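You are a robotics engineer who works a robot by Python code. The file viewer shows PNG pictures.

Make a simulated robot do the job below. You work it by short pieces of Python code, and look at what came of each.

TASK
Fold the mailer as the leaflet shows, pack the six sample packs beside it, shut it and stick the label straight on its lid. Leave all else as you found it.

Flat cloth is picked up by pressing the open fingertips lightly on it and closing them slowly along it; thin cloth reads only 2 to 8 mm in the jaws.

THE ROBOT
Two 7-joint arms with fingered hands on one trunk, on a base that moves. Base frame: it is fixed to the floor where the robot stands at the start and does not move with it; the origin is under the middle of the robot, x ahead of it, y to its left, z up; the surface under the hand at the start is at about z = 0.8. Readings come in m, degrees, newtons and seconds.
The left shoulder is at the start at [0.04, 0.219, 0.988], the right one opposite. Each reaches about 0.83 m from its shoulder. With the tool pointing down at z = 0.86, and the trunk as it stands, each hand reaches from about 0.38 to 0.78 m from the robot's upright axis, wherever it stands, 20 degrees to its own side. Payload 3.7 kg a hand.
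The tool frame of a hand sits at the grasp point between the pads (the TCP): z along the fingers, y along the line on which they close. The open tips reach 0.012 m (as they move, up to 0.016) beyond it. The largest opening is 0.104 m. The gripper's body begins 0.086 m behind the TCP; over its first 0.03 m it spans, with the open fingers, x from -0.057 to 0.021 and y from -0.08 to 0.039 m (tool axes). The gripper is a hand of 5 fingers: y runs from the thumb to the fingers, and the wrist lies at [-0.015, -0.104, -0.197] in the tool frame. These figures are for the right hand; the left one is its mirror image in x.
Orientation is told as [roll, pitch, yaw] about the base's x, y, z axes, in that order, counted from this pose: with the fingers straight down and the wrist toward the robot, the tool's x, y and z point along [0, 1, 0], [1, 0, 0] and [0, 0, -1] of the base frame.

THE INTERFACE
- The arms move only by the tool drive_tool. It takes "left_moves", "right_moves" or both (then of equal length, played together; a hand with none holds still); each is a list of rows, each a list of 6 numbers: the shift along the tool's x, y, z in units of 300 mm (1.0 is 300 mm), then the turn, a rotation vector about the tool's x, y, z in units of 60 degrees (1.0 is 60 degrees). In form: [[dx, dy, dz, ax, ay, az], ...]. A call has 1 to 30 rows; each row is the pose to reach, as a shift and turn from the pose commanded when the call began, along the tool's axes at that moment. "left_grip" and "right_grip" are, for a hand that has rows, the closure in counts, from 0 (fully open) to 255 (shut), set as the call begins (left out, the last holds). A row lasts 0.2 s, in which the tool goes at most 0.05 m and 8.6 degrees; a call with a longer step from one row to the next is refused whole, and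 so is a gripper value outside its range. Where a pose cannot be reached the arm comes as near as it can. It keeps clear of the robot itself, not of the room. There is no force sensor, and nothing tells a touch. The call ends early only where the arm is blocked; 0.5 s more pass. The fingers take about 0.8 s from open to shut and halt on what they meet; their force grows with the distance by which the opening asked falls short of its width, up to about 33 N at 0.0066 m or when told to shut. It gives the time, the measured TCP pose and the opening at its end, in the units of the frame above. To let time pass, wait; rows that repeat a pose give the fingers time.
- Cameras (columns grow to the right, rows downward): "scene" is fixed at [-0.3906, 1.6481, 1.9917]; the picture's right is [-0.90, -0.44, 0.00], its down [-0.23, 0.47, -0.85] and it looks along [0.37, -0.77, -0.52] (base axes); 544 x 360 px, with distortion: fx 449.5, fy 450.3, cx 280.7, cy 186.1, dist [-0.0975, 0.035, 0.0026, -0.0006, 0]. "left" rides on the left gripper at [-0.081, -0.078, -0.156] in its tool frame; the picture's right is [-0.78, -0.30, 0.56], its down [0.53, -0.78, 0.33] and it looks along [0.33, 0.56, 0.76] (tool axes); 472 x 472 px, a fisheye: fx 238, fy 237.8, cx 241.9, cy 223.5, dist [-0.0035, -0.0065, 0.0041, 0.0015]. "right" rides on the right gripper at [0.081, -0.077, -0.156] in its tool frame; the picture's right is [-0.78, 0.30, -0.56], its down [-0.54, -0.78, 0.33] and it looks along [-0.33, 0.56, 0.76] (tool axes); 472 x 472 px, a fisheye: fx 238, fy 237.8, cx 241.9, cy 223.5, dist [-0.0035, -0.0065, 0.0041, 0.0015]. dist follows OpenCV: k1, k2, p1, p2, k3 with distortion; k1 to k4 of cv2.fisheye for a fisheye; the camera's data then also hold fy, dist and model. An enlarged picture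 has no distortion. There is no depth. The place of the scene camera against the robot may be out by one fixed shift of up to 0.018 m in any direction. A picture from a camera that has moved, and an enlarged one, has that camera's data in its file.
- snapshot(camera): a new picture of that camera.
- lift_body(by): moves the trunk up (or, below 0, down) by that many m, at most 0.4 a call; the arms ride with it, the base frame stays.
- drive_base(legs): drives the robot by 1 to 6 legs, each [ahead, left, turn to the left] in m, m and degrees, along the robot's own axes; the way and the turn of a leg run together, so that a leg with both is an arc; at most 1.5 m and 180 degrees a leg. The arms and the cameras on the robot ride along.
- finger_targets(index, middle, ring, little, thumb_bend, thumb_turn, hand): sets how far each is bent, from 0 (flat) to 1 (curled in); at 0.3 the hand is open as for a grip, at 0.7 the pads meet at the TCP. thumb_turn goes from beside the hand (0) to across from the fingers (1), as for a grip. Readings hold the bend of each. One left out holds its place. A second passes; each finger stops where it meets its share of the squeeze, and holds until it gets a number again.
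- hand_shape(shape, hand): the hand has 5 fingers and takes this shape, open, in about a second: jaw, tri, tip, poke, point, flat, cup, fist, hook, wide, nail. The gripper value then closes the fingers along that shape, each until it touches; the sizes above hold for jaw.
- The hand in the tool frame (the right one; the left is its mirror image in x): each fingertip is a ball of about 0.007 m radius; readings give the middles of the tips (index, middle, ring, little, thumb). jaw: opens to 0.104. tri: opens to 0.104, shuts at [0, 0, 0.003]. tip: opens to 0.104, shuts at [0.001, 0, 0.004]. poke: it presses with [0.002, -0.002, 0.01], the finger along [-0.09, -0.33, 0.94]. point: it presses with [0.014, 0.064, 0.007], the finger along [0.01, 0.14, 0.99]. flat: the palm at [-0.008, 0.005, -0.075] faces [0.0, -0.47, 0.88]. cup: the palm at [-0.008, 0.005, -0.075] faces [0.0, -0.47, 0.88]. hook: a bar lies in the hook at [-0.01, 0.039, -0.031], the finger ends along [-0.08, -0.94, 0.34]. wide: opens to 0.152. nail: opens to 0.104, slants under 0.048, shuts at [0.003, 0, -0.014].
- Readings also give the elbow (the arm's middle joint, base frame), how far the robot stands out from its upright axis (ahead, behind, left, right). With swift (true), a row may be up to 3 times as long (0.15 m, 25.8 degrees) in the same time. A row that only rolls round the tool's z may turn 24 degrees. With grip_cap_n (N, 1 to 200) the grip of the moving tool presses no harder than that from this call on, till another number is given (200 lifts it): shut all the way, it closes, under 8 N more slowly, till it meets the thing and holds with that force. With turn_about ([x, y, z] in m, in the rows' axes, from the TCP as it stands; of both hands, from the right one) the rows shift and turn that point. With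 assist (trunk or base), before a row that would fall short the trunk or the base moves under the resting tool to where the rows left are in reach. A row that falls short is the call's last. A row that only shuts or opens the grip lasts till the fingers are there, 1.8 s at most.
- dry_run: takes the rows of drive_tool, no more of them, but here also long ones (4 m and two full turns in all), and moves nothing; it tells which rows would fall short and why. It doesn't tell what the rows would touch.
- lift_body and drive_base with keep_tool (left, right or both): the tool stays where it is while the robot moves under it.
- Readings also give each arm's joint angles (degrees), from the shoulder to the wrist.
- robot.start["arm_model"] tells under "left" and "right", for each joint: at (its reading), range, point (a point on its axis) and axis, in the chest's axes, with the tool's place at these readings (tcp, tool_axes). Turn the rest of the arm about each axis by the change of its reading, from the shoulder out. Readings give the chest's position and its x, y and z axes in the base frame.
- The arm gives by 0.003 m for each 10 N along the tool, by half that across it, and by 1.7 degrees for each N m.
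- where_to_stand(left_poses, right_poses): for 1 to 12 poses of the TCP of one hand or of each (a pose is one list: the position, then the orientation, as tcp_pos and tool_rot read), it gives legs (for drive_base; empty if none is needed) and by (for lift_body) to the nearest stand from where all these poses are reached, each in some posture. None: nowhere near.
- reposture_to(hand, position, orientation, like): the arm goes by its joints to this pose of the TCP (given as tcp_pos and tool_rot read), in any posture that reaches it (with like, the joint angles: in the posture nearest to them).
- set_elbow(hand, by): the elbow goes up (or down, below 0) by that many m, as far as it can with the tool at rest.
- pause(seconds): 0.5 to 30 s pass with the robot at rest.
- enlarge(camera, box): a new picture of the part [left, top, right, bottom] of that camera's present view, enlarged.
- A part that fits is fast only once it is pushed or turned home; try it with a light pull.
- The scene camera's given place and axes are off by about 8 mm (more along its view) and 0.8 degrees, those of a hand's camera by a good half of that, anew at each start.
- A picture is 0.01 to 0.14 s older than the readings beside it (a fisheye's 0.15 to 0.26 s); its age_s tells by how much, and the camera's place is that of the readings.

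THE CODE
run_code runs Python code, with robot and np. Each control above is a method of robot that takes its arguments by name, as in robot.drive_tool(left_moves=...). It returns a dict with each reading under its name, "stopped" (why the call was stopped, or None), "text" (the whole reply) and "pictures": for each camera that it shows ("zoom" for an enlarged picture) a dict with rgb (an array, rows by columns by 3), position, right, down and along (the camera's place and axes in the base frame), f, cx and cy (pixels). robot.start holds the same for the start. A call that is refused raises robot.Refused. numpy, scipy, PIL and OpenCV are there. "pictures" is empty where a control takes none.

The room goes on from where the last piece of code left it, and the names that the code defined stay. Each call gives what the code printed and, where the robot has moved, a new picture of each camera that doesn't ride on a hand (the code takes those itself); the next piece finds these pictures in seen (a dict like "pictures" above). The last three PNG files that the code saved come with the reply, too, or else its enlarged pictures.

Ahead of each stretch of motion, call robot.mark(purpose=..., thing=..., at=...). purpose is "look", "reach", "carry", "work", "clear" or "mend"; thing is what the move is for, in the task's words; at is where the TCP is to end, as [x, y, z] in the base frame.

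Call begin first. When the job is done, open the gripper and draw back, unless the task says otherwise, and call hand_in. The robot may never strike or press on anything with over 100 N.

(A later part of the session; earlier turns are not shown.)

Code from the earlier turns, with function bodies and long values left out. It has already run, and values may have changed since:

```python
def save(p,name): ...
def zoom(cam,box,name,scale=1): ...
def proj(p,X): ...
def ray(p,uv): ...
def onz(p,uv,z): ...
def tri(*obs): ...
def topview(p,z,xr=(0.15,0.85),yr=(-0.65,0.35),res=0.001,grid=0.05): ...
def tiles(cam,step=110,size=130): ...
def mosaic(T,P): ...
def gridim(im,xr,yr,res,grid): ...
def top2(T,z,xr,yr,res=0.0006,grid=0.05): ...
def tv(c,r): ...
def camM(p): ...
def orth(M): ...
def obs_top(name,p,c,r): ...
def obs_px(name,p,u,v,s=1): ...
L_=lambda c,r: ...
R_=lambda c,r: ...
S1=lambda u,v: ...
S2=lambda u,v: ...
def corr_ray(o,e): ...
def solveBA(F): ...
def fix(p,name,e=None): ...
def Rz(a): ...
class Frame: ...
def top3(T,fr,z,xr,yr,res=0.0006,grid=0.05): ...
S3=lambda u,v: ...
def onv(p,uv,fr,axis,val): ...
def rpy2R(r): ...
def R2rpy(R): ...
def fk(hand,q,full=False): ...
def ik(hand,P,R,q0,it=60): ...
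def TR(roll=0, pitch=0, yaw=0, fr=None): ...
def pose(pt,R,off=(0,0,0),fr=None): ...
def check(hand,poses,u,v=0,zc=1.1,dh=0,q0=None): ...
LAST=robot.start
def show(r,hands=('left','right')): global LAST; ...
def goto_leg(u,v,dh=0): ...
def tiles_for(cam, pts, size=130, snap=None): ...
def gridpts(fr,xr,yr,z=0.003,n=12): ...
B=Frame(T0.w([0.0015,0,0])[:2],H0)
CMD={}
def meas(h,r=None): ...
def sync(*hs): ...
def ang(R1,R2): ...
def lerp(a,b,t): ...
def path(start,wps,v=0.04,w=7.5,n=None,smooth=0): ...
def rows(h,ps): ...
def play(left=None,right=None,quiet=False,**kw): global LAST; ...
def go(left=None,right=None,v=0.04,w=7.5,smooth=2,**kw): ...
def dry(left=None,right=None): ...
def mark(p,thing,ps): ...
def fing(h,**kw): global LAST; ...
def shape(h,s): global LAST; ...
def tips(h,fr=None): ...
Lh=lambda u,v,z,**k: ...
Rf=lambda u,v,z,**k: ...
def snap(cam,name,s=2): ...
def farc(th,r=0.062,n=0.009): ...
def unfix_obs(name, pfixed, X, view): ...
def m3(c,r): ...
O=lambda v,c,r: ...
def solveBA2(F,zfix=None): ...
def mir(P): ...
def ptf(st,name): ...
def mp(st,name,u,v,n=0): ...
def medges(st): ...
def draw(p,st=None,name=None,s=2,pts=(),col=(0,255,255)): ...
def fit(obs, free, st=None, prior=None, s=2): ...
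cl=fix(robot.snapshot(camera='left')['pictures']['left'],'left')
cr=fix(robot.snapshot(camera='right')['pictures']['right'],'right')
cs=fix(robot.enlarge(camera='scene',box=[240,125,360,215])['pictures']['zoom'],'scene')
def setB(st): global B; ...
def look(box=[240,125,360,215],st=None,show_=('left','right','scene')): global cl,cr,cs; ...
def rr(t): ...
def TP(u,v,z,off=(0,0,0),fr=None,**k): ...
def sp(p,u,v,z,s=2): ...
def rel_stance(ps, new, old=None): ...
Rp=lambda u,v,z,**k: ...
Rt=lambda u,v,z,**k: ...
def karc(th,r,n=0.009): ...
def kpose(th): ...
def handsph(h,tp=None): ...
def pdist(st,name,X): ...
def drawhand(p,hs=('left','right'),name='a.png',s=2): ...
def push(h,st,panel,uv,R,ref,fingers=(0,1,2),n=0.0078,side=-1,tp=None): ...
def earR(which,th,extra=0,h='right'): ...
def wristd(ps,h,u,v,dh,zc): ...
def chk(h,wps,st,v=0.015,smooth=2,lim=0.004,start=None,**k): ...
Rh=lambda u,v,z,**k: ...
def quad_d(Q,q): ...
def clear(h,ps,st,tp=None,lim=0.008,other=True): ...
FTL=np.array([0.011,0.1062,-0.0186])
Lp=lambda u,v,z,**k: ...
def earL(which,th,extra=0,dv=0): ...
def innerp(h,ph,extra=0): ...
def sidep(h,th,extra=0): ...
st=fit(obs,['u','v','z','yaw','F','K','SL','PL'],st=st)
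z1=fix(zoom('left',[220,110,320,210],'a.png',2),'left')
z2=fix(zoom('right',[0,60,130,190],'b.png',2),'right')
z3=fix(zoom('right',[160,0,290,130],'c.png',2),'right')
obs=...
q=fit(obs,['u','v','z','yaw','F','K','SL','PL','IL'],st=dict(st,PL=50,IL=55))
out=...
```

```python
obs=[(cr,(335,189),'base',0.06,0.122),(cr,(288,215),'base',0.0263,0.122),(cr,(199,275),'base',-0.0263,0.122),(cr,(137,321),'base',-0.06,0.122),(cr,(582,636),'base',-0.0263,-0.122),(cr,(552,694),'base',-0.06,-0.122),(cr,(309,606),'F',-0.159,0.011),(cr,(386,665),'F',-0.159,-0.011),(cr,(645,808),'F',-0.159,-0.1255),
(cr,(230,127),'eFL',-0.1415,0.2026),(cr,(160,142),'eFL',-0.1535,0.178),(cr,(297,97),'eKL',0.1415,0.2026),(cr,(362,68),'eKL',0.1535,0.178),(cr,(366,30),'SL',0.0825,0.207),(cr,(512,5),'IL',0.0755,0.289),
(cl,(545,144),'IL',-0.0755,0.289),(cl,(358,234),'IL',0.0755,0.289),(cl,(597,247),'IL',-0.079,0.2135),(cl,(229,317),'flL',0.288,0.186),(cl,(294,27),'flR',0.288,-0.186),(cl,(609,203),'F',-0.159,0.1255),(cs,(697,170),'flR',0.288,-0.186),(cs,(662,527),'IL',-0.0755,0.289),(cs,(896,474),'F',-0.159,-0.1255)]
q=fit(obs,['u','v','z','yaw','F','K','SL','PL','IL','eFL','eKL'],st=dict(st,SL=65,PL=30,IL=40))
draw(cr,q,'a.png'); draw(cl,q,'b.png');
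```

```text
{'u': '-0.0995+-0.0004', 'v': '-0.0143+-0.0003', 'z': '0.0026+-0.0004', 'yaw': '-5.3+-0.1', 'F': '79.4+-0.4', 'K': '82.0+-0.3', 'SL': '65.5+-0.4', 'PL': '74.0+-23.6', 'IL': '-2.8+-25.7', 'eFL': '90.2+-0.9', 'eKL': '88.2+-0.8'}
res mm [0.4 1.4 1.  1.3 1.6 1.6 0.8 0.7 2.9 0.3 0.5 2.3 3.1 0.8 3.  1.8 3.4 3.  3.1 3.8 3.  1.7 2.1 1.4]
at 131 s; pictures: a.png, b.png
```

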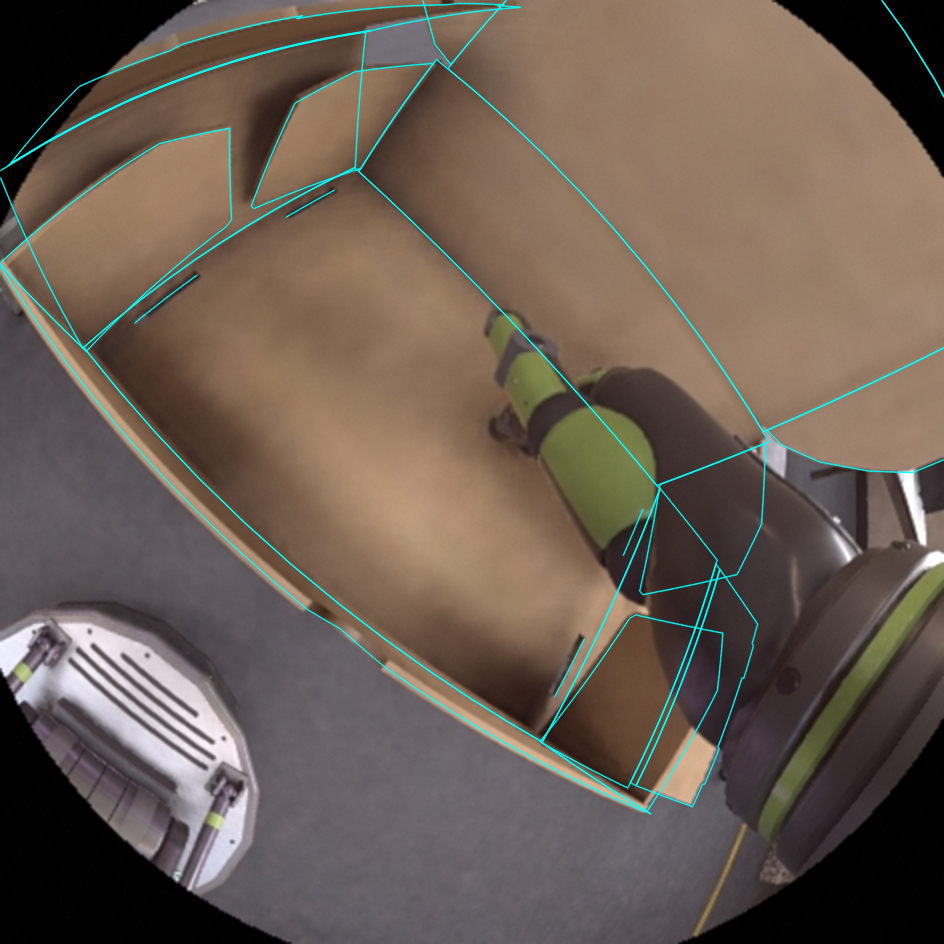

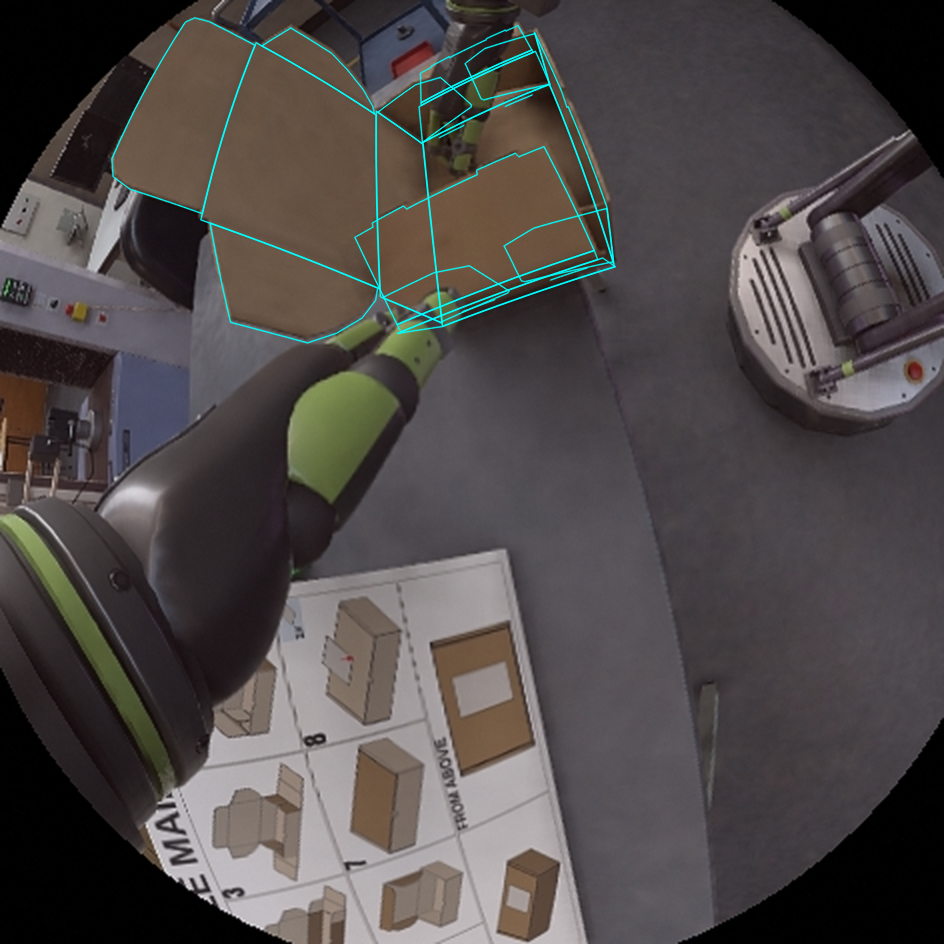

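```python
st.update({k:q[k] for k in ['u','v','yaw','F','K','SL','eFL','eKL']}); st.update(PL=35,IL=36); setB(st); sync('left')
def kfl(K,lid=0,fl=0,extra=0,v=0.162):
    q=dict(st,K=K,lid=lid,flL=fl); return push('left',q,'flL',(0.25,v),TR(fr=B,yaw=-88,pitch=-12),[1,0],n=0.0078+extra),q
wp=[Lp(0.08,0.215,0.16,yaw=-80,pitch=-12),kfl(82,extra=0.008,v=0.215)[0],kfl(82,extra=0.008)[0]]
chk('left',wp,st,smooth=1,lim=0.006)
for a in [(82,0,0),(88,2,2),(91.5,5,6)]:
    ps,q=kfl(*a); print(B.l(ps[0]+ps[1]@FTL),clear('left',ps,q))
def fpush(F,extra=0):
    q=dict(st,F=F); return push('left',q,'F',(-0.146,0.09),TR(fr=B,yaw=-35,pitch=0),[0,1],n=0.0078+extra),q
for F_ in (79,91): 
    ps,q=fpush(F_); print(B.l(ps[0]+ps[1]@FTL),clear('left',ps,q))
dry(left=wp+[kfl(91.5,5,6)[0],Lp(0.06,0.23,0.165,yaw=-75,pitch=-12),Lp(-0.12,0.2,0.12,yaw=-45,pitch=-5),fpush(79,0.015)[0],fpush(91)[0]])
```

```text
10 [0.128 0.302 0.161] ['LEAF~palm 23']
12 [0.13  0.275 0.161] ['flL~f0 5']
13 [0.13  0.261 0.161] ['flL~f0 2']
[0.1371 0.1536 0.1583] ['flL~f0 -5']
[0.115  0.1538 0.161 ] ['flL~f0 -0']
[0.0969 0.1542 0.1608] ['flL~f0 -0']
[-0.1064  0.0897  0.061 ] ['F~f2 -0', 'eFL~f2 6']
[-0.0928  0.0897  0.0647] ['F~f2 -0', 'eFL~f2 6']
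left hand would fall short: row 2, 3, 7, 8 (row 2: the arm is stretched; short by 0.016 m and 2.0 degrees; the last pose is in reach with the trunk moved by 0.05 m; with assist the robot looks for a place from which the rows are in reach)
left fingertips at the last pose, as now bent (base frame): [[0.192, -0.09, 0.872], [0.216, -0.083, 0.867], [0.226, -0.061, 0.87], [0.229, -0.031, 0.885], [0.145, -0.079, 0.895]]
at 131 s; pictures: scene
```

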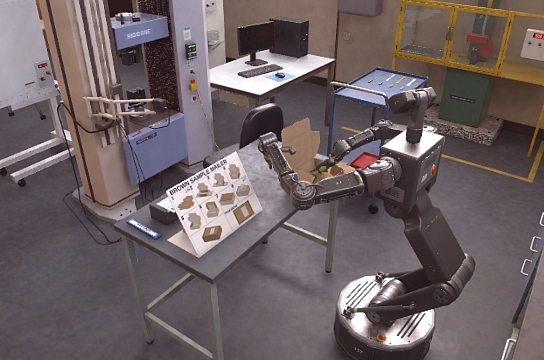

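```python
def kfl(K,lid=0,fl=0,extra=0,v=0.172):
    q=dict(st,K=K,lid=lid,flL=fl); return push('left',q,'flL',(0.245,v),TR(fr=B,yaw=-70,pitch=-8),[1,0],n=0.0078+extra),q
wp=[Lp(0.075,0.207,0.16,yaw=-70,pitch=-10),kfl(82,extra=0.012,v=0.21)[0],kfl(82,extra=0.012)[0]]
chk('left',wp,st,smooth=1,lim=0.004)
for a in [(82,0,0),(88,2,2),(91.5,4,6)]:
    ps,q=kfl(*a); print(B.l(ps[0]+ps[1]@FTL),clear('left',ps,q))
def fpush(F,extra=0):
    q=dict(st,F=F); return push('left',q,'F',(-0.146,0.07),TR(fr=B,yaw=-12,pitch=5),[0,1],n=0.0078+extra),q
for F_ in (79,91): 
    ps,q=fpush(F_); print(B.l(ps[0]+ps[1]@FTL),clear('left',ps,q))
dry(left=wp+[kfl(91.5,4,6)[0],Lp(0.06,0.23,0.165,yaw=-75,pitch=-12),Lp(-0.12,0.2,0.12,yaw=-65,pitch=-5),fpush(79,0.015)[0],fpush(91)[0]])
def fpush(F,extra=0):
    q=dict(st,F=F); return push('left',q,'F',(-0.146,0.075),TR(fr=B,yaw=-62,pitch=0),[0,1],n=0.0078+extra),q
for F_ in (79,91): 
    ps,q=fpush(F_); print(B.l(ps[0]+ps[1]@FTL),clear('left',ps,q))
dry(left=wp+[kfl(91.5,4,6)[0],Lp(0.06,0.23,0.165,yaw=-75,pitch=-12),Lp(-0.12,0.2,0.12,yaw=-70,pitch=-5),fpush(79,0.015)[0],fpush(91)[0]])
```

```text
10 [0.103 0.268 0.149] ['flL~f0 3']
[0.138  0.1709 0.154 ] ['flL~f0 -7']
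[0.1162 0.1712 0.1566] ['flL~f0 -4']
[0.0995 0.1714 0.1565] ['flL~f0 -2']
[-0.1018  0.0697  0.0618] ['F~f1 -0']
[-0.0886  0.0697  0.0646] ['F~f1 -0']
left hand would fall short: row 7, 8 (row 7: joint 4 at its end (1 is at the shoulder); short by 0.149 m and 35.0 degrees; the last pose is in reach with the trunk moved by 0.05 m; with assist the robot looks for a place from which the rows are in reach)
left fingertips at the last pose, as now bent (base frame): [[0.195, -0.119, 0.871], [0.215, -0.103, 0.866], [0.215, -0.079, 0.869], [0.205, -0.049, 0.882], [0.146, -0.126, 0.89]]
[-0.1165  0.0748  0.059 ] ['F~f3 -4', 'eFL~f3 -5']
[-0.1033  0.0748  0.0649] ['F~f3 -3', 'eFL~f3 -1', 'IL~f3 4']
every row is in reach
left fingertips at the last pose, as now bent (base frame): [[0.177, -0.09, 0.872], [0.202, -0.095, 0.867], [0.221, -0.08, 0.87], [0.237, -0.054, 0.885], [0.141, -0.059, 0.895]]
at 131 s; pictures: scene
```

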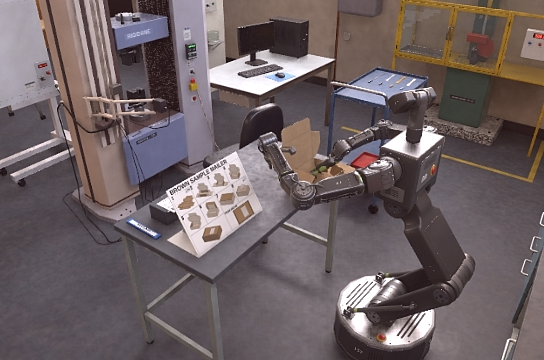

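```python
pull=[kfl(85,extra=0.004)[0],kfl(91.5,4,6,extra=0.001)[0]]
mark('mend','mailer back wall',pull[-1])
go(left=wp,v=0.025,smooth=1,quiet=True)
P=path(CMD['left'],pull,v=0.012); play(left=P+[P[-1]]*6)
c1=fix(robot.snapshot(camera='right')['pictures']['right'],'right')
out=[kfl(85,extra=0.008)[0],kfl(85,extra=0.008,v=0.215)[0],Lp(0.06,0.225,0.165,yaw=-70,pitch=-10)]
go(left=out,v=0.025,smooth=1)
look(box=[240,110,360,200],st=dict(st,z=0.002,K=88),show_=('right','scene'))
draw(c1,dict(st,z=0.002,K=91),'a.png');
```

```text
t 136.0 stopped: None | base [-0.2027, -0.0808, -13.9] chest z 1.131
  left tcp(T) [-0.0236  0.2499  0.1536] rpy(T) [  0.1   8.2 -75.1] w 0.096 flat q [ 75  45 -56  72  93 -89 -46] elb [-0.29  0.43  0.28]
   off cmd(T) [-0.0019  0.0012  0.0007] 0.3 deg
t 137.9 stopped: None | base [-0.2027, -0.0808, -13.9] chest z 1.1299
  left tcp(T) [-0.0567  0.3062  0.1651] rpy(T) [ -0.1  10.  -75.3] w 0.096 flat q [ 75  54 -55  78  97 -92 -48] elb [-0.33  0.47  0.29]
   off cmd(T) [ 0.0003  0.0005 -0.    ] 0.1 deg
at 138 s; pictures: scene, b.png, c.png, a.png
```

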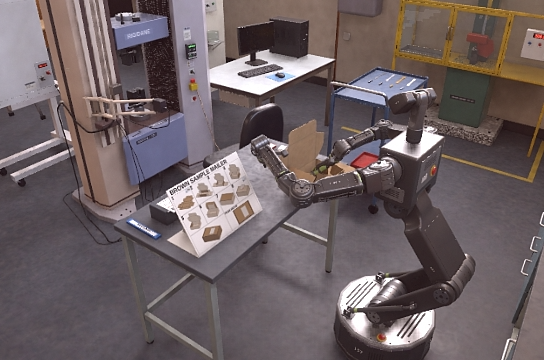

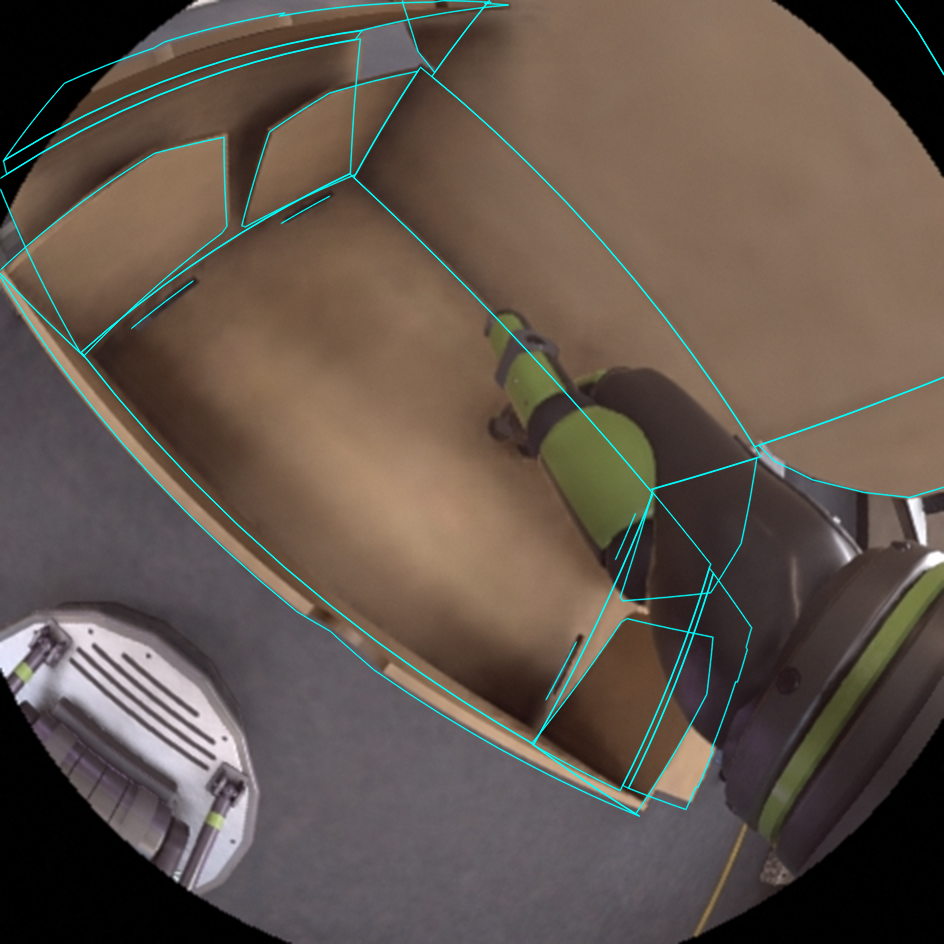

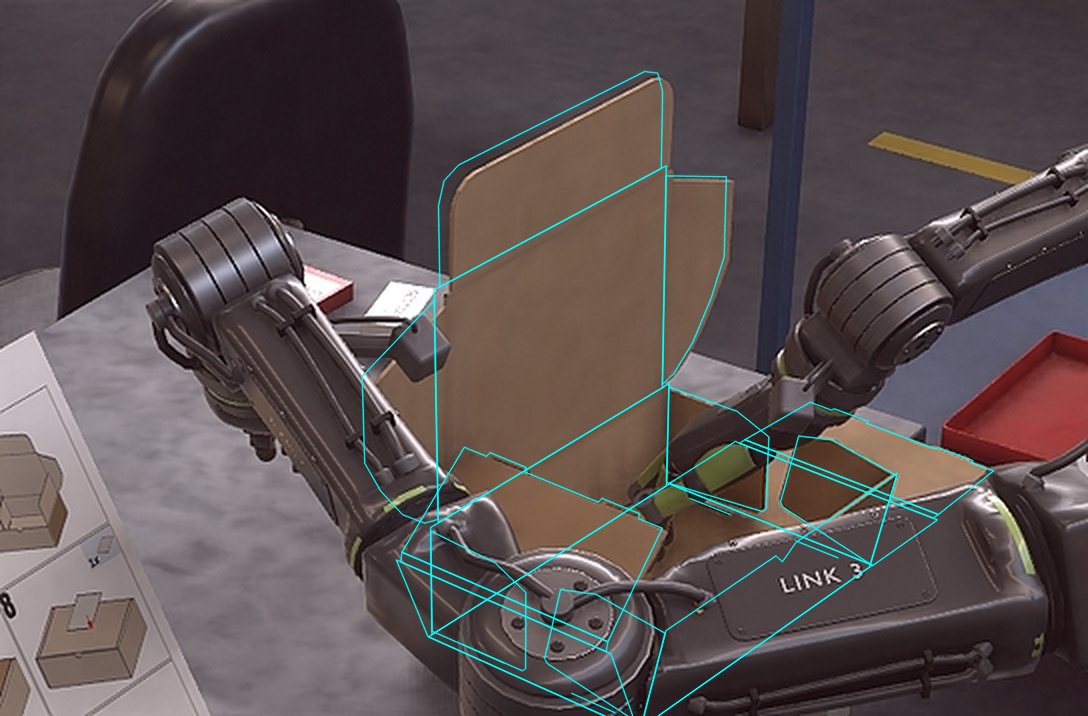

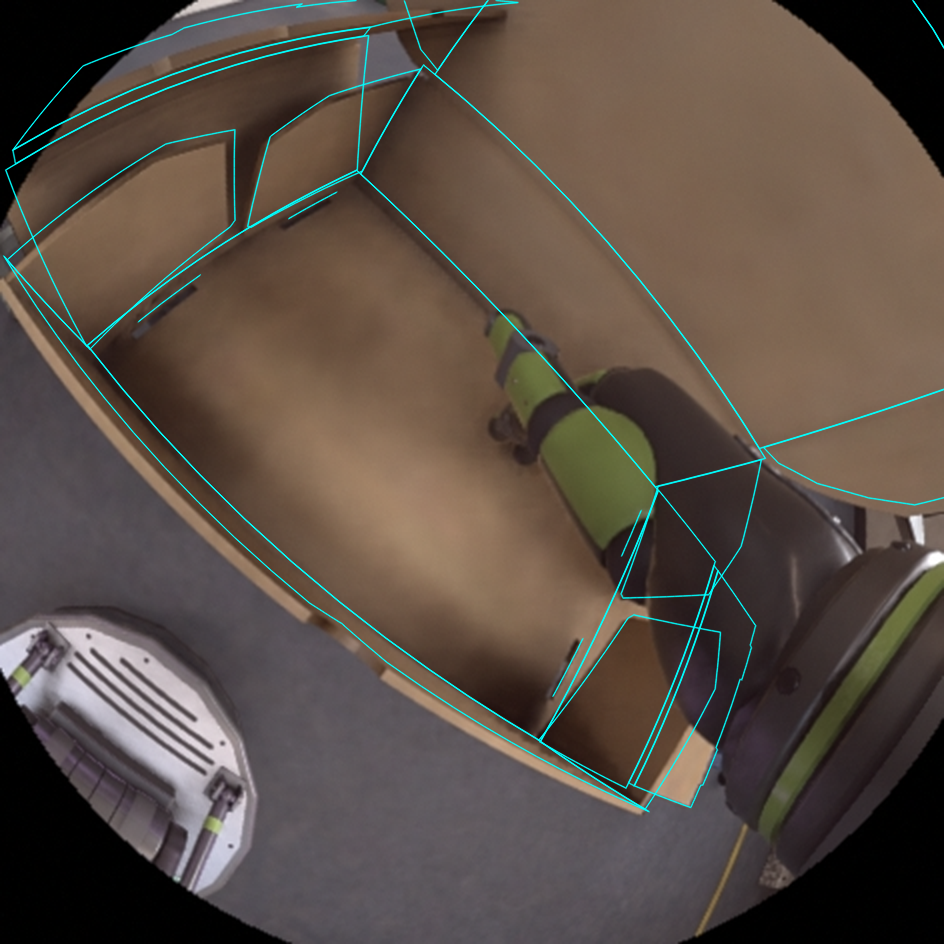

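```python
st.update(K=88,lid=3,flL=4)
def fpush(F,extra=0):
    q=dict(st,F=F); return push('left',q,'F',(-0.137,0.055),TR(fr=B,yaw=-58,pitch=0),[0,1],fingers=(0,1,2,3),n=0.0078+extra),q
wp=[Lp(-0.06,0.225,0.15,yaw=-75,pitch=-8),Lp(-0.135,0.17,0.09,yaw=-68,pitch=-3),fpush(79,0.012)[0]]
chk('left',wp,st,smooth=2,lim=0.005)
for F_ in (79,91.5): 
    ps,q=fpush(F_); print(B.l(ps[0]+ps[1]@FTL),clear('left',ps,q))
dry(left=wp+[fpush(91.5)[0]])
```

```text
[-0.1234  0.0548  0.0485] ['F~f3 -0']
[-0.1087  0.0548  0.0562] ['F~f3 -0']
every row is in reach
left fingertips at the last pose, as now bent (base frame): [[0.167, -0.11, 0.864], [0.192, -0.113, 0.858], [0.21, -0.096, 0.861], [0.224, -0.07, 0.876], [0.128, -0.081, 0.886]]
at 138 s; pictures: scene
```

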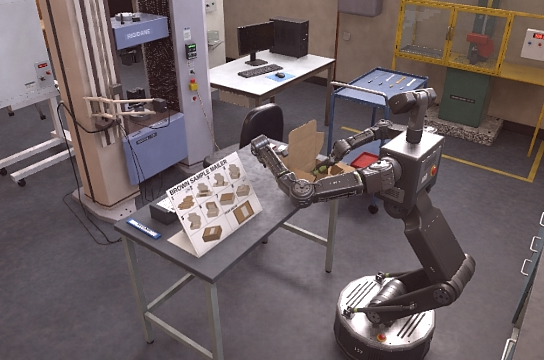

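```python
def fpush(F,extra=0):
    q=dict(st,F=F); return push('left',q,'F',(-0.133,0.055),TR(fr=B,yaw=-58,pitch=0),[0,1],fingers=(0,1,2,3),n=0.0078+extra),q
wp[-1]=fpush(79,0.012)[0]
mark('mend','mailer front wall',fpush(92)[0])
go(left=wp,v=0.035,smooth=2,quiet=True)
P=path(CMD['left'],[fpush(93,-0.001)[0]],v=0.008); play(left=P+[P[-1]]*5)
c1=fix(robot.snapshot(camera='right')['pictures']['right'],'right')
pre=TP(-0.005,0.215,0.16,yaw=-88)
out=[fpush(84,0.012)[0],Lp(-0.13,0.14,0.10,yaw=-70,pitch=-3),Lp(-0.09,0.17,0.175,yaw=-80),pre]
mark('reach','mailer left inner wall',pre)
go(left=out,v=0.035,smooth=2)
st['F']=88
shape('left','jaw')
look(box=[240,110,360,200],st=dict(st,z=0.002),show_=('left','right'))
draw(c1,dict(st,z=0.002,F=91),'c.png');
```

```text
t 143.6 stopped: None | base [-0.2027, -0.0808, -13.9] chest z 1.1293
  left tcp(T) [-0.2573  0.1407  0.0335] rpy(T) [  0.2   0.3 -63.3] w 0.096 flat q [ 44  66 -63 136  61 -56   9] elb [-0.4   0.51  0.23]
   off cmd(T) [ 0.0002  0.0007 -0.0007] 0.4 deg
t 146.1 stopped: None | base [-0.2027, -0.0808, -13.9] chest z 1.131
  left tcp(T) [-0.0838  0.1994  0.1601] rpy(T) [  0.    0.3 -93.1] w 0.096 flat q [ 71  48 -54  84 105 -88 -54] elb [-0.3   0.44  0.27]
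   off cmd(T) [ 0.0009 -0.0009  0.0001] 0.4 deg
left jaw bend [0.3, 0.28, 0.28, 0.25, 0.32, 0.9] 0.0978 
 [[-0.0066  0.0608  0.0031]
 [ 0.0103  0.063   0.003 ]
 [ 0.0287  0.0628 -0.0011]
 [ 0.0439  0.0597 -0.0204]
 [-0.0102 -0.0523  0.0038]] None
at 147 s; pictures: scene, a.png, b.png, c.png
```

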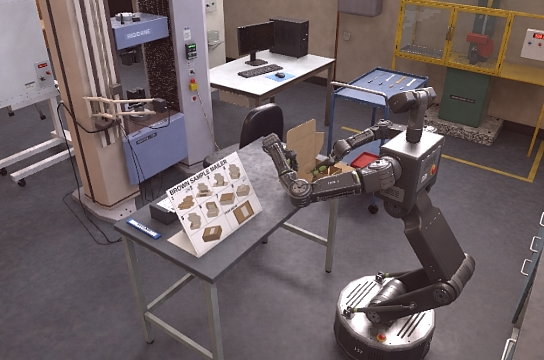

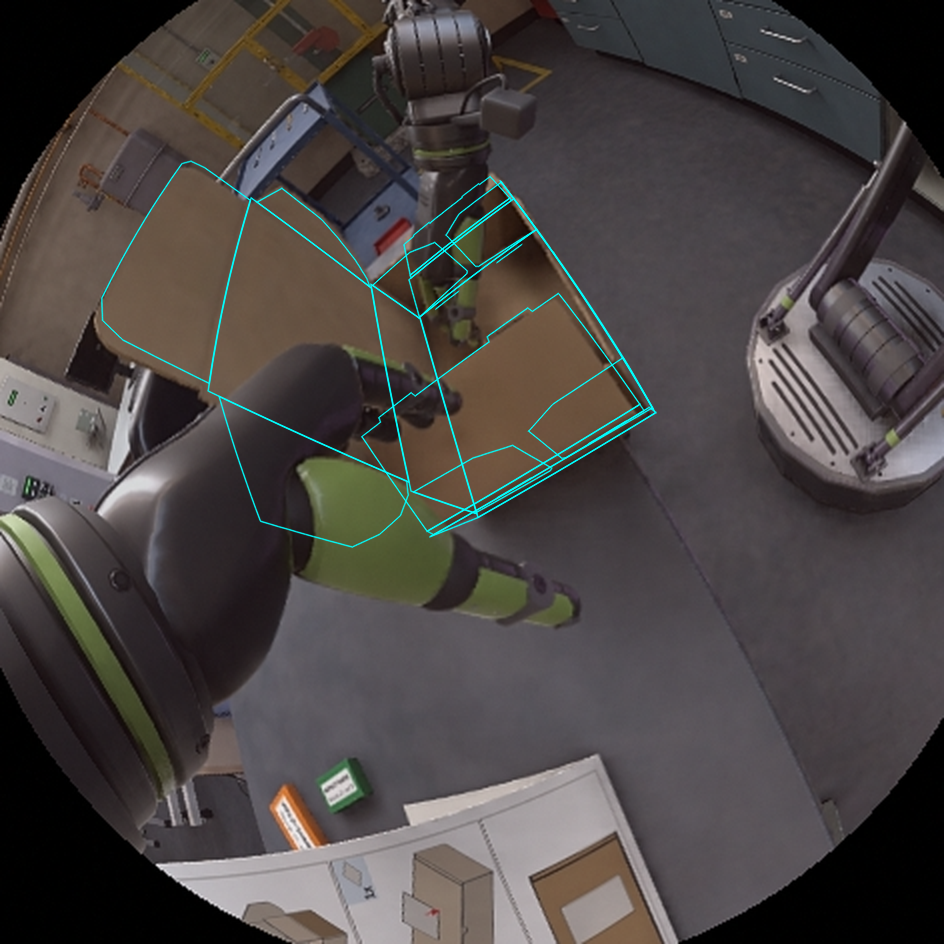

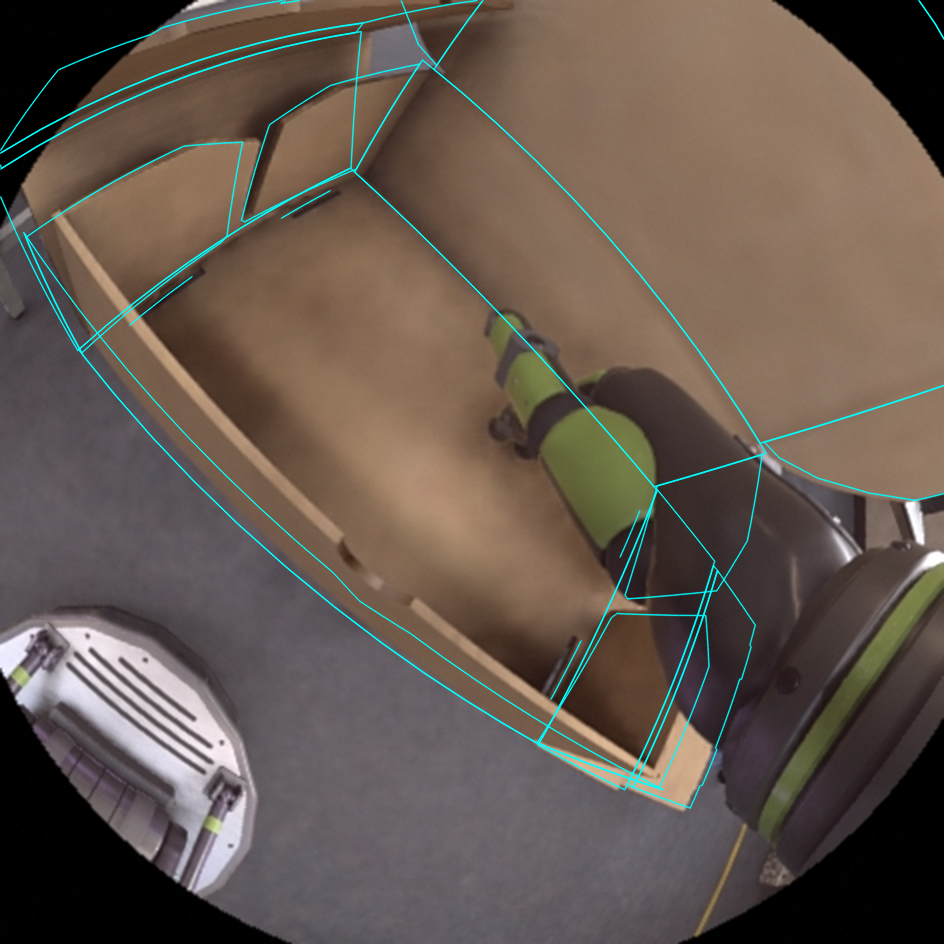

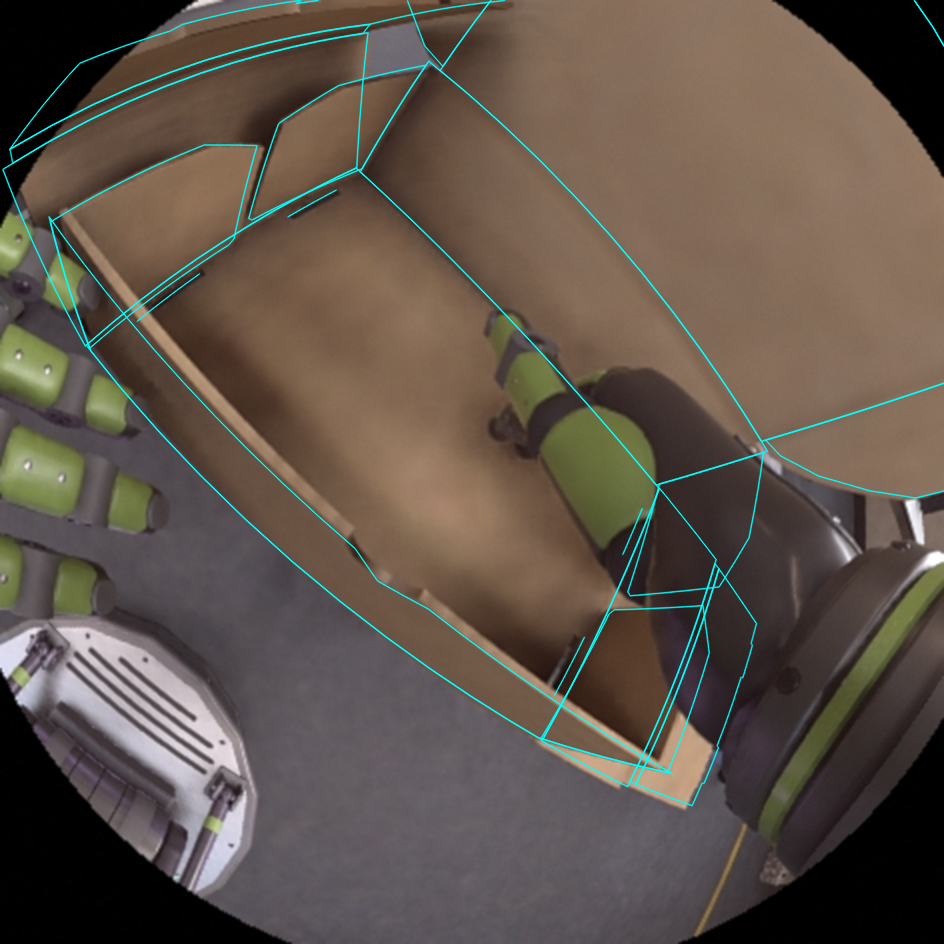

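```python
st.update(F=91,u=st['u']+0.0005); setB(st); sync('left')
def jawtips(h,op):
    sx=1 if h=='right' else -1; y=op/2+0.0075
    return np.array([[0.006*sx,y,0.0035],[-0.011*sx,y,0.004],[-0.0275*sx,y+0.001,0],[-0.043*sx,y,-0.015],[0,-y,0.002]])
def rollp(h,S,ph,op=0.055,extra=0,r=0.052):
    sg=1 if h=='left' else -1; s_='L' if sg>0 else 'R'
    q=dict(st); q['S'+s_]=S; q['P'+s_]=ph/2; q['I'+s_]=ph/2
    return push(h,q,'I'+s_,(0.003,sg*(0.2135+r)),TR(fr=B,yaw=-sg*90),[0,1],fingers=(0,1),n=0.0078+extra,tp=jawtips(h,op)),q
seq=[(65,71,0.012),(72,75,0),(80,80,0),(88,95,0),(89,105,0),(89,115,0),(89,125,0),(89,135,0)]
for S_,ph,e in seq:
    ps,q=rollp('left',S_,ph,extra=e); print(S_,ph,B.l(ps[0]),clear('left',ps,q,tp=jawtips('left',0.055)))
wp=[rollp('left',S_,ph,extra=e)[0] for S_,ph,e in seq]
mark('work','mailer left inner wall',wp[-1])
go(left=wp[:1],v=0.02,left_grip=120,quiet=True)
go(left=wp[1:],v=0.01,smooth=0)
print(tips('left'))
look(box=[240,110,360,200],st=dict(q,z=0.002),show_=('left','right'))
```

```text
65 71 [-0.008   0.1721  0.1324] []
72 75 [-0.008   0.1466  0.1202] ['IL~f1 -0']
80 80 [-0.008   0.1281  0.1126] ['IL~f1 -0']
88 95 [-0.008   0.1097  0.0926] ['IL~f1 -0']
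89 105 [-0.008   0.1079  0.082 ] ['SL~th 4', 'PL~th 4', 'IL~f1 -0']
89 115 [-0.008   0.1093  0.0726] ['SL~th 4', 'PL~th 4', 'IL~f1 -0']
89 125 [-0.008   0.1122  0.0635] ['SL~th 5', 'PL~th 5', 'IL~f1 -0']
89 135 [-0.008   0.1166  0.0551] ['SL~th 8', 'PL~th 8', 'IL~f1 -0']
t 152.1 stopped: None | base [-0.2027, -0.0808, -13.9] chest z 1.1294
  left tcp(T) [-0.0994  0.103   0.0582] rpy(T) [  0.   -0.3 -95.6] w 0.055 jaw q [ 62  38 -61  87  96 -75 -52] elb [-0.29  0.4   0.22]
   off cmd(T) [-0.0032  0.0005  0.0031] 0.4 deg
[[-0.0173  0.0815  0.0546]
 [-0.0023  0.0819  0.0545]
 [ 0.0169  0.0812  0.0577]
 [ 0.0315  0.0794  0.0711]
 [-0.0109  0.152   0.0545]]
at 152 s; pictures: scene, a.png, b.png
```

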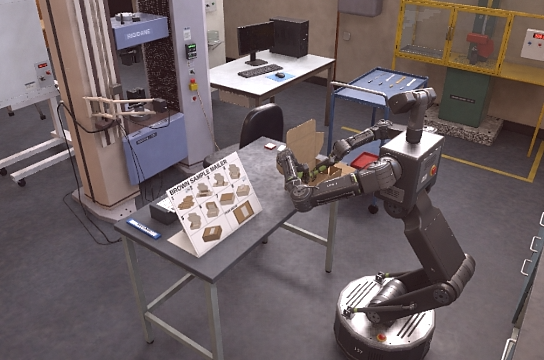

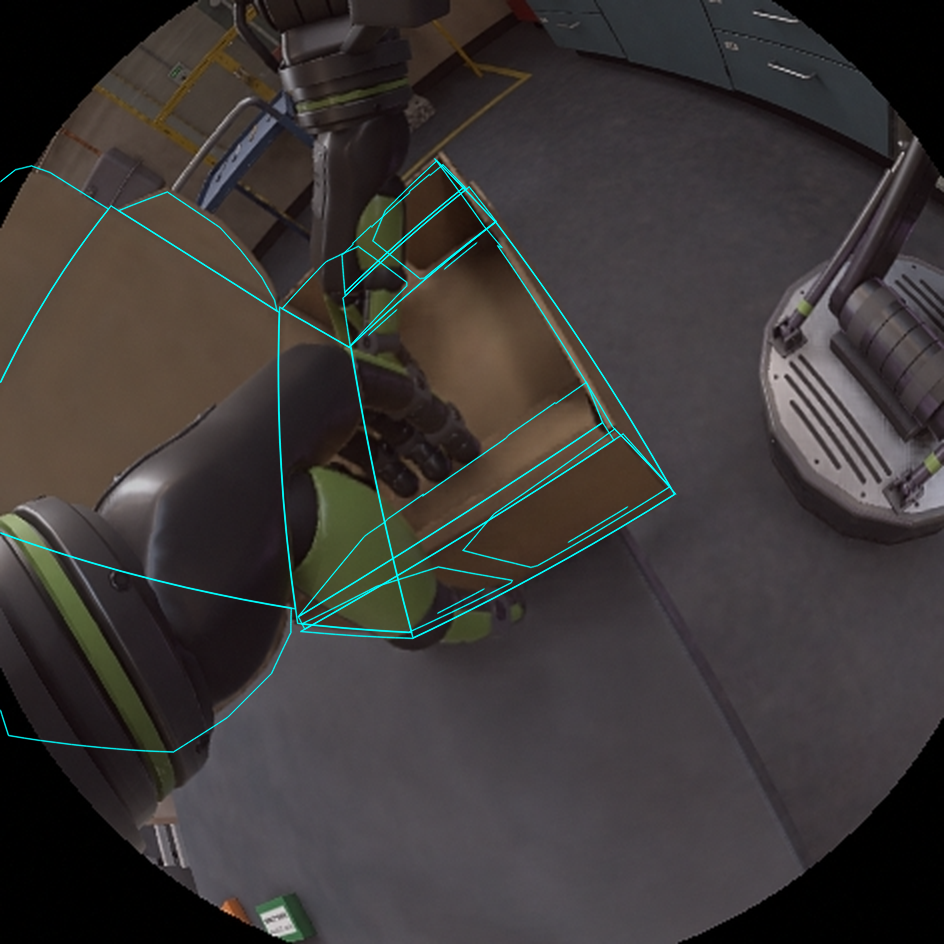

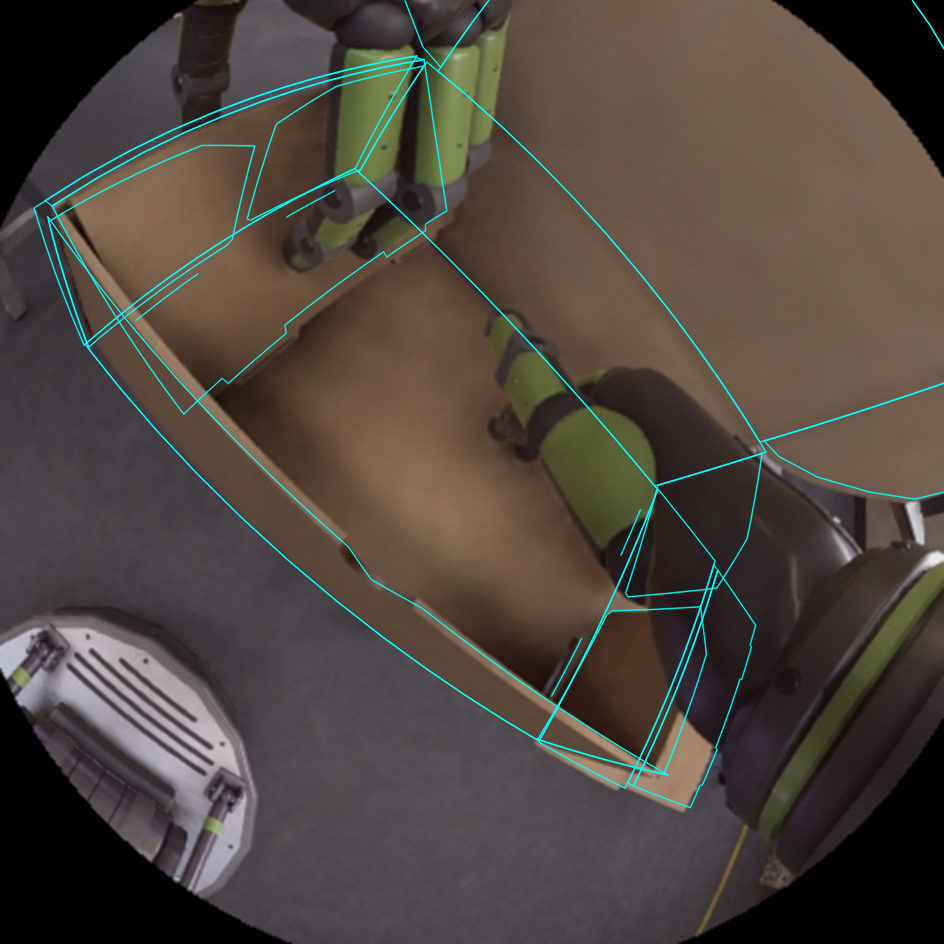

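```python
a=TP(-0.006,0.119,0.042,yaw=-90); b=TP(-0.006,0.1255,0.030,yaw=-90)
mark('work','mailer left inner wall',b)
go(left=[a],v=0.005,left_grip=185)
print(tips('left'))
go(left=[b],v=0.005,left_grip=255)
play(left=[b]*2)
print(tips('left'))
look(box=[240,110,360,200],st=dict(st,SL=90,PL=90,IL=90,z=0.002),show_=('left',))
z1=fix(zoom('right',[30,60,200,230],'b.png',2),'right')
```

```text
t 153.2 stopped: None | base [-0.2027, -0.0808, -13.9] chest z 1.1294
  left tcp(T) [-0.0966  0.1052  0.0431] rpy(T) [ -0.1  -0.2 -95.6] w 0.0374 jaw q [ 61  38 -61  85  96 -74 -53] elb [-0.29  0.4   0.21]
   off cmd(T) [-0.0026  0.0004  0.0011] 0.4 deg
[[-0.0153  0.093   0.0397]
 [ 0.0023  0.0919  0.0399]
 [ 0.0181  0.093   0.0429]
 [ 0.0345  0.0941  0.0543]
 [-0.0091  0.1413  0.041 ]]
t 154.4 stopped: None | base [-0.2027, -0.0808, -13.9] chest z 1.1294
  left tcp(T) [-0.0954  0.1124  0.0307] rpy(T) [  0.   -0.2 -95.6] w 0.0246 jaw q [ 60  39 -61  84  96 -74 -55] elb [-0.3   0.4   0.21]
   off cmd(T) [-0.0019  0.0011  0.0007] 0.4 deg
t 155.4 stopped: None | base [-0.2027, -0.0807, -13.9] chest z 1.1295
  left tcp(T) [-0.0956  0.1135  0.0313] rpy(T) [ -0.1   0.  -95.6] w 0.015 jaw q [ 60  39 -61  84  96 -74 -55] elb [-0.3   0.4   0.21]
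   off cmd(T) [-0.0021  0.0022  0.0013] 0.3 deg
[[-0.0141  0.1166  0.0281]
 [ 0.0022  0.1145  0.0296]
 [ 0.0187  0.1083  0.031 ]
 [ 0.0347  0.1132  0.0432]
 [-0.0077  0.1345  0.0315]]
0.91 times; it has an f, cx and cy of its own (472, 472, 3)
at 155 s; pictures: scene, a.png, b.png
```

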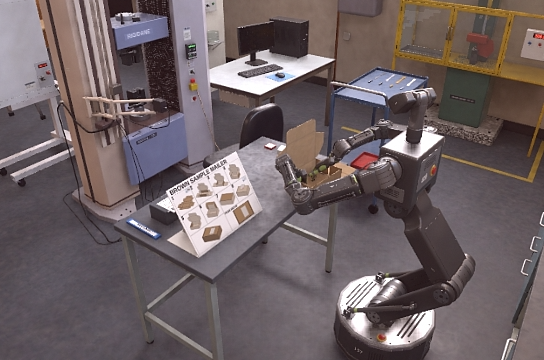

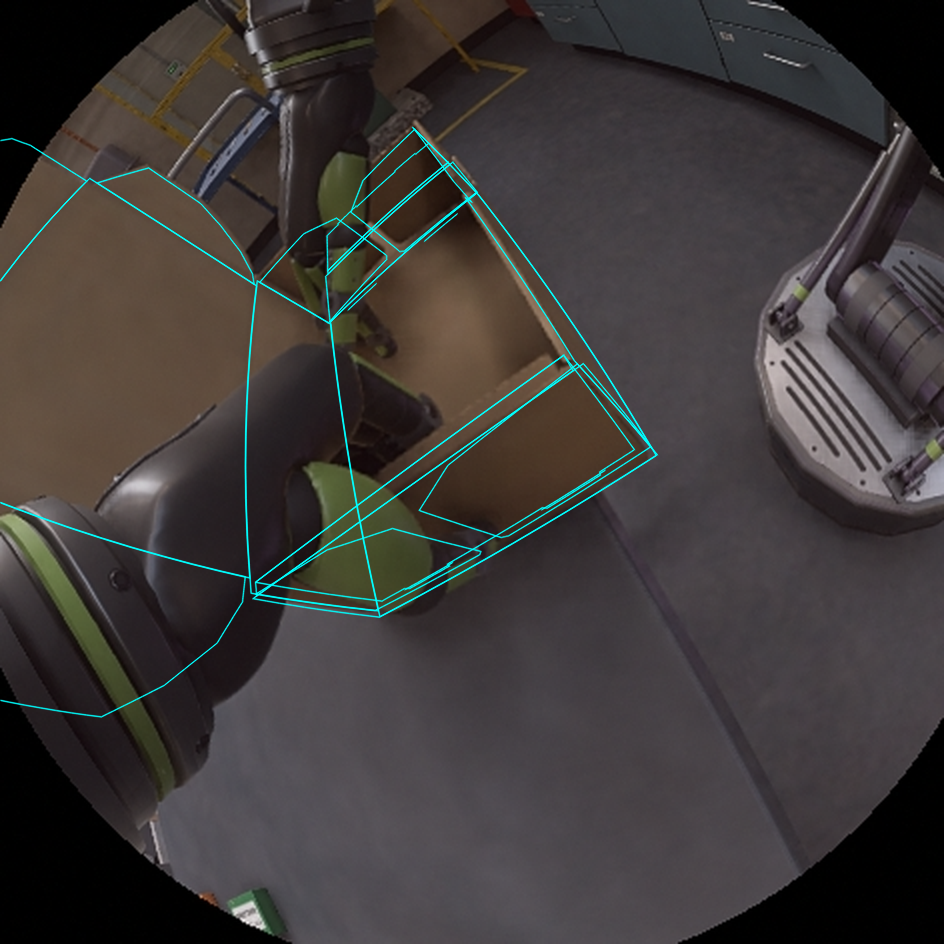

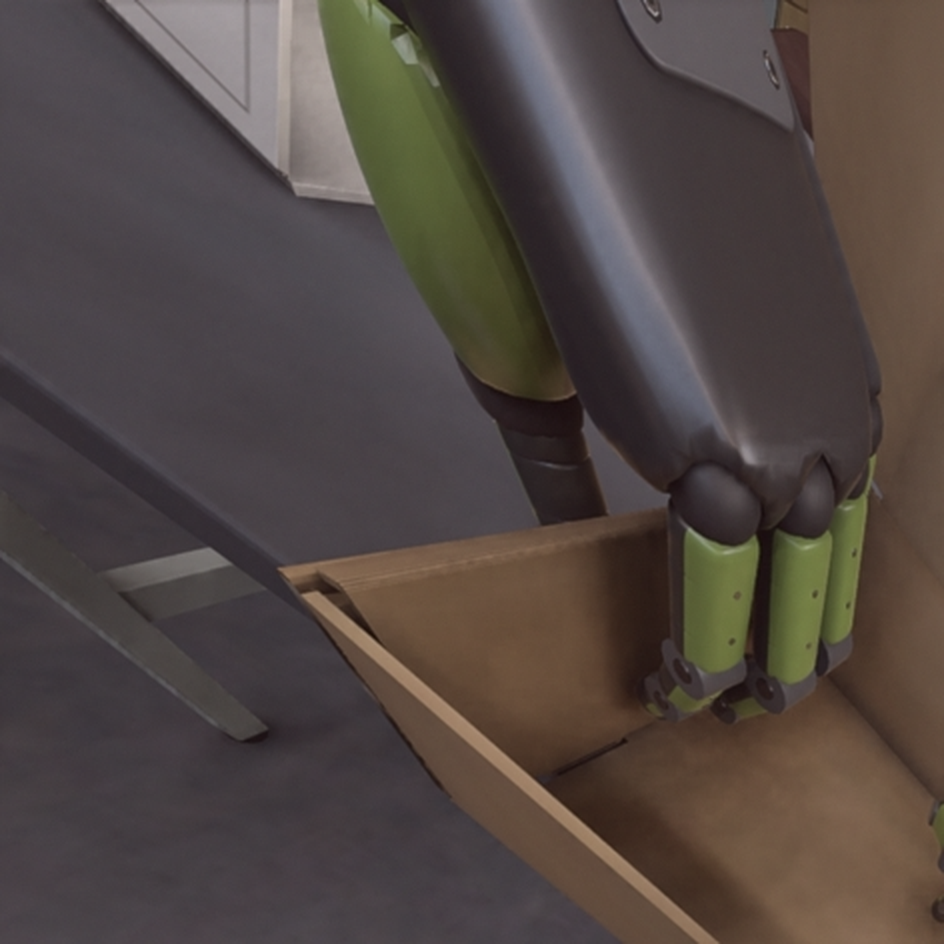

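```python
z1=fix(zoom('right',[60,120,120,180],'a.png',2),'right')
mark('clear','mailer left inner wall',TP(-0.006,0.1255,0.045,yaw=-90))
go(left=[TP(-0.006,0.1255,0.032,yaw=-90)]*1,left_grip=130)
play(left=[CMD['left']]*2,quiet=True)
print(tips('left'))
z1=fix(zoom('right',[60,120,120,180],'b.png',2),'right')
look(st=dict(st,SL=90,PL=90,IL=90,z=0.002),show_=())
draw(cr,None,'c.png');
```

```text
4.07 times; it has an f, cx and cy of its own (472, 472, 3)
t 156.1 stopped: None | base [-0.2028, -0.0808, -14.0] chest z 1.1294
  left tcp(T) [-0.095   0.1126  0.0322] rpy(T) [ -0.1  -0.1 -95.7] w 0.025 jaw q [ 60  39 -61  85  96 -74 -55] elb [-0.3   0.4   0.21]
   off cmd(T) [-0.0016  0.0014  0.0002] 0.4 deg
[[-0.0138  0.0937  0.028 ]
 [ 0.0038  0.0942  0.028 ]
 [ 0.0203  0.0936  0.0325]
 [ 0.0354  0.0914  0.0436]
 [-0.0064  0.1597  0.0289]]
4.07 times; it has an f, cx and cy of its own (472, 472, 3)
at 157 s; pictures: scene, a.png, b.png, c.png
```

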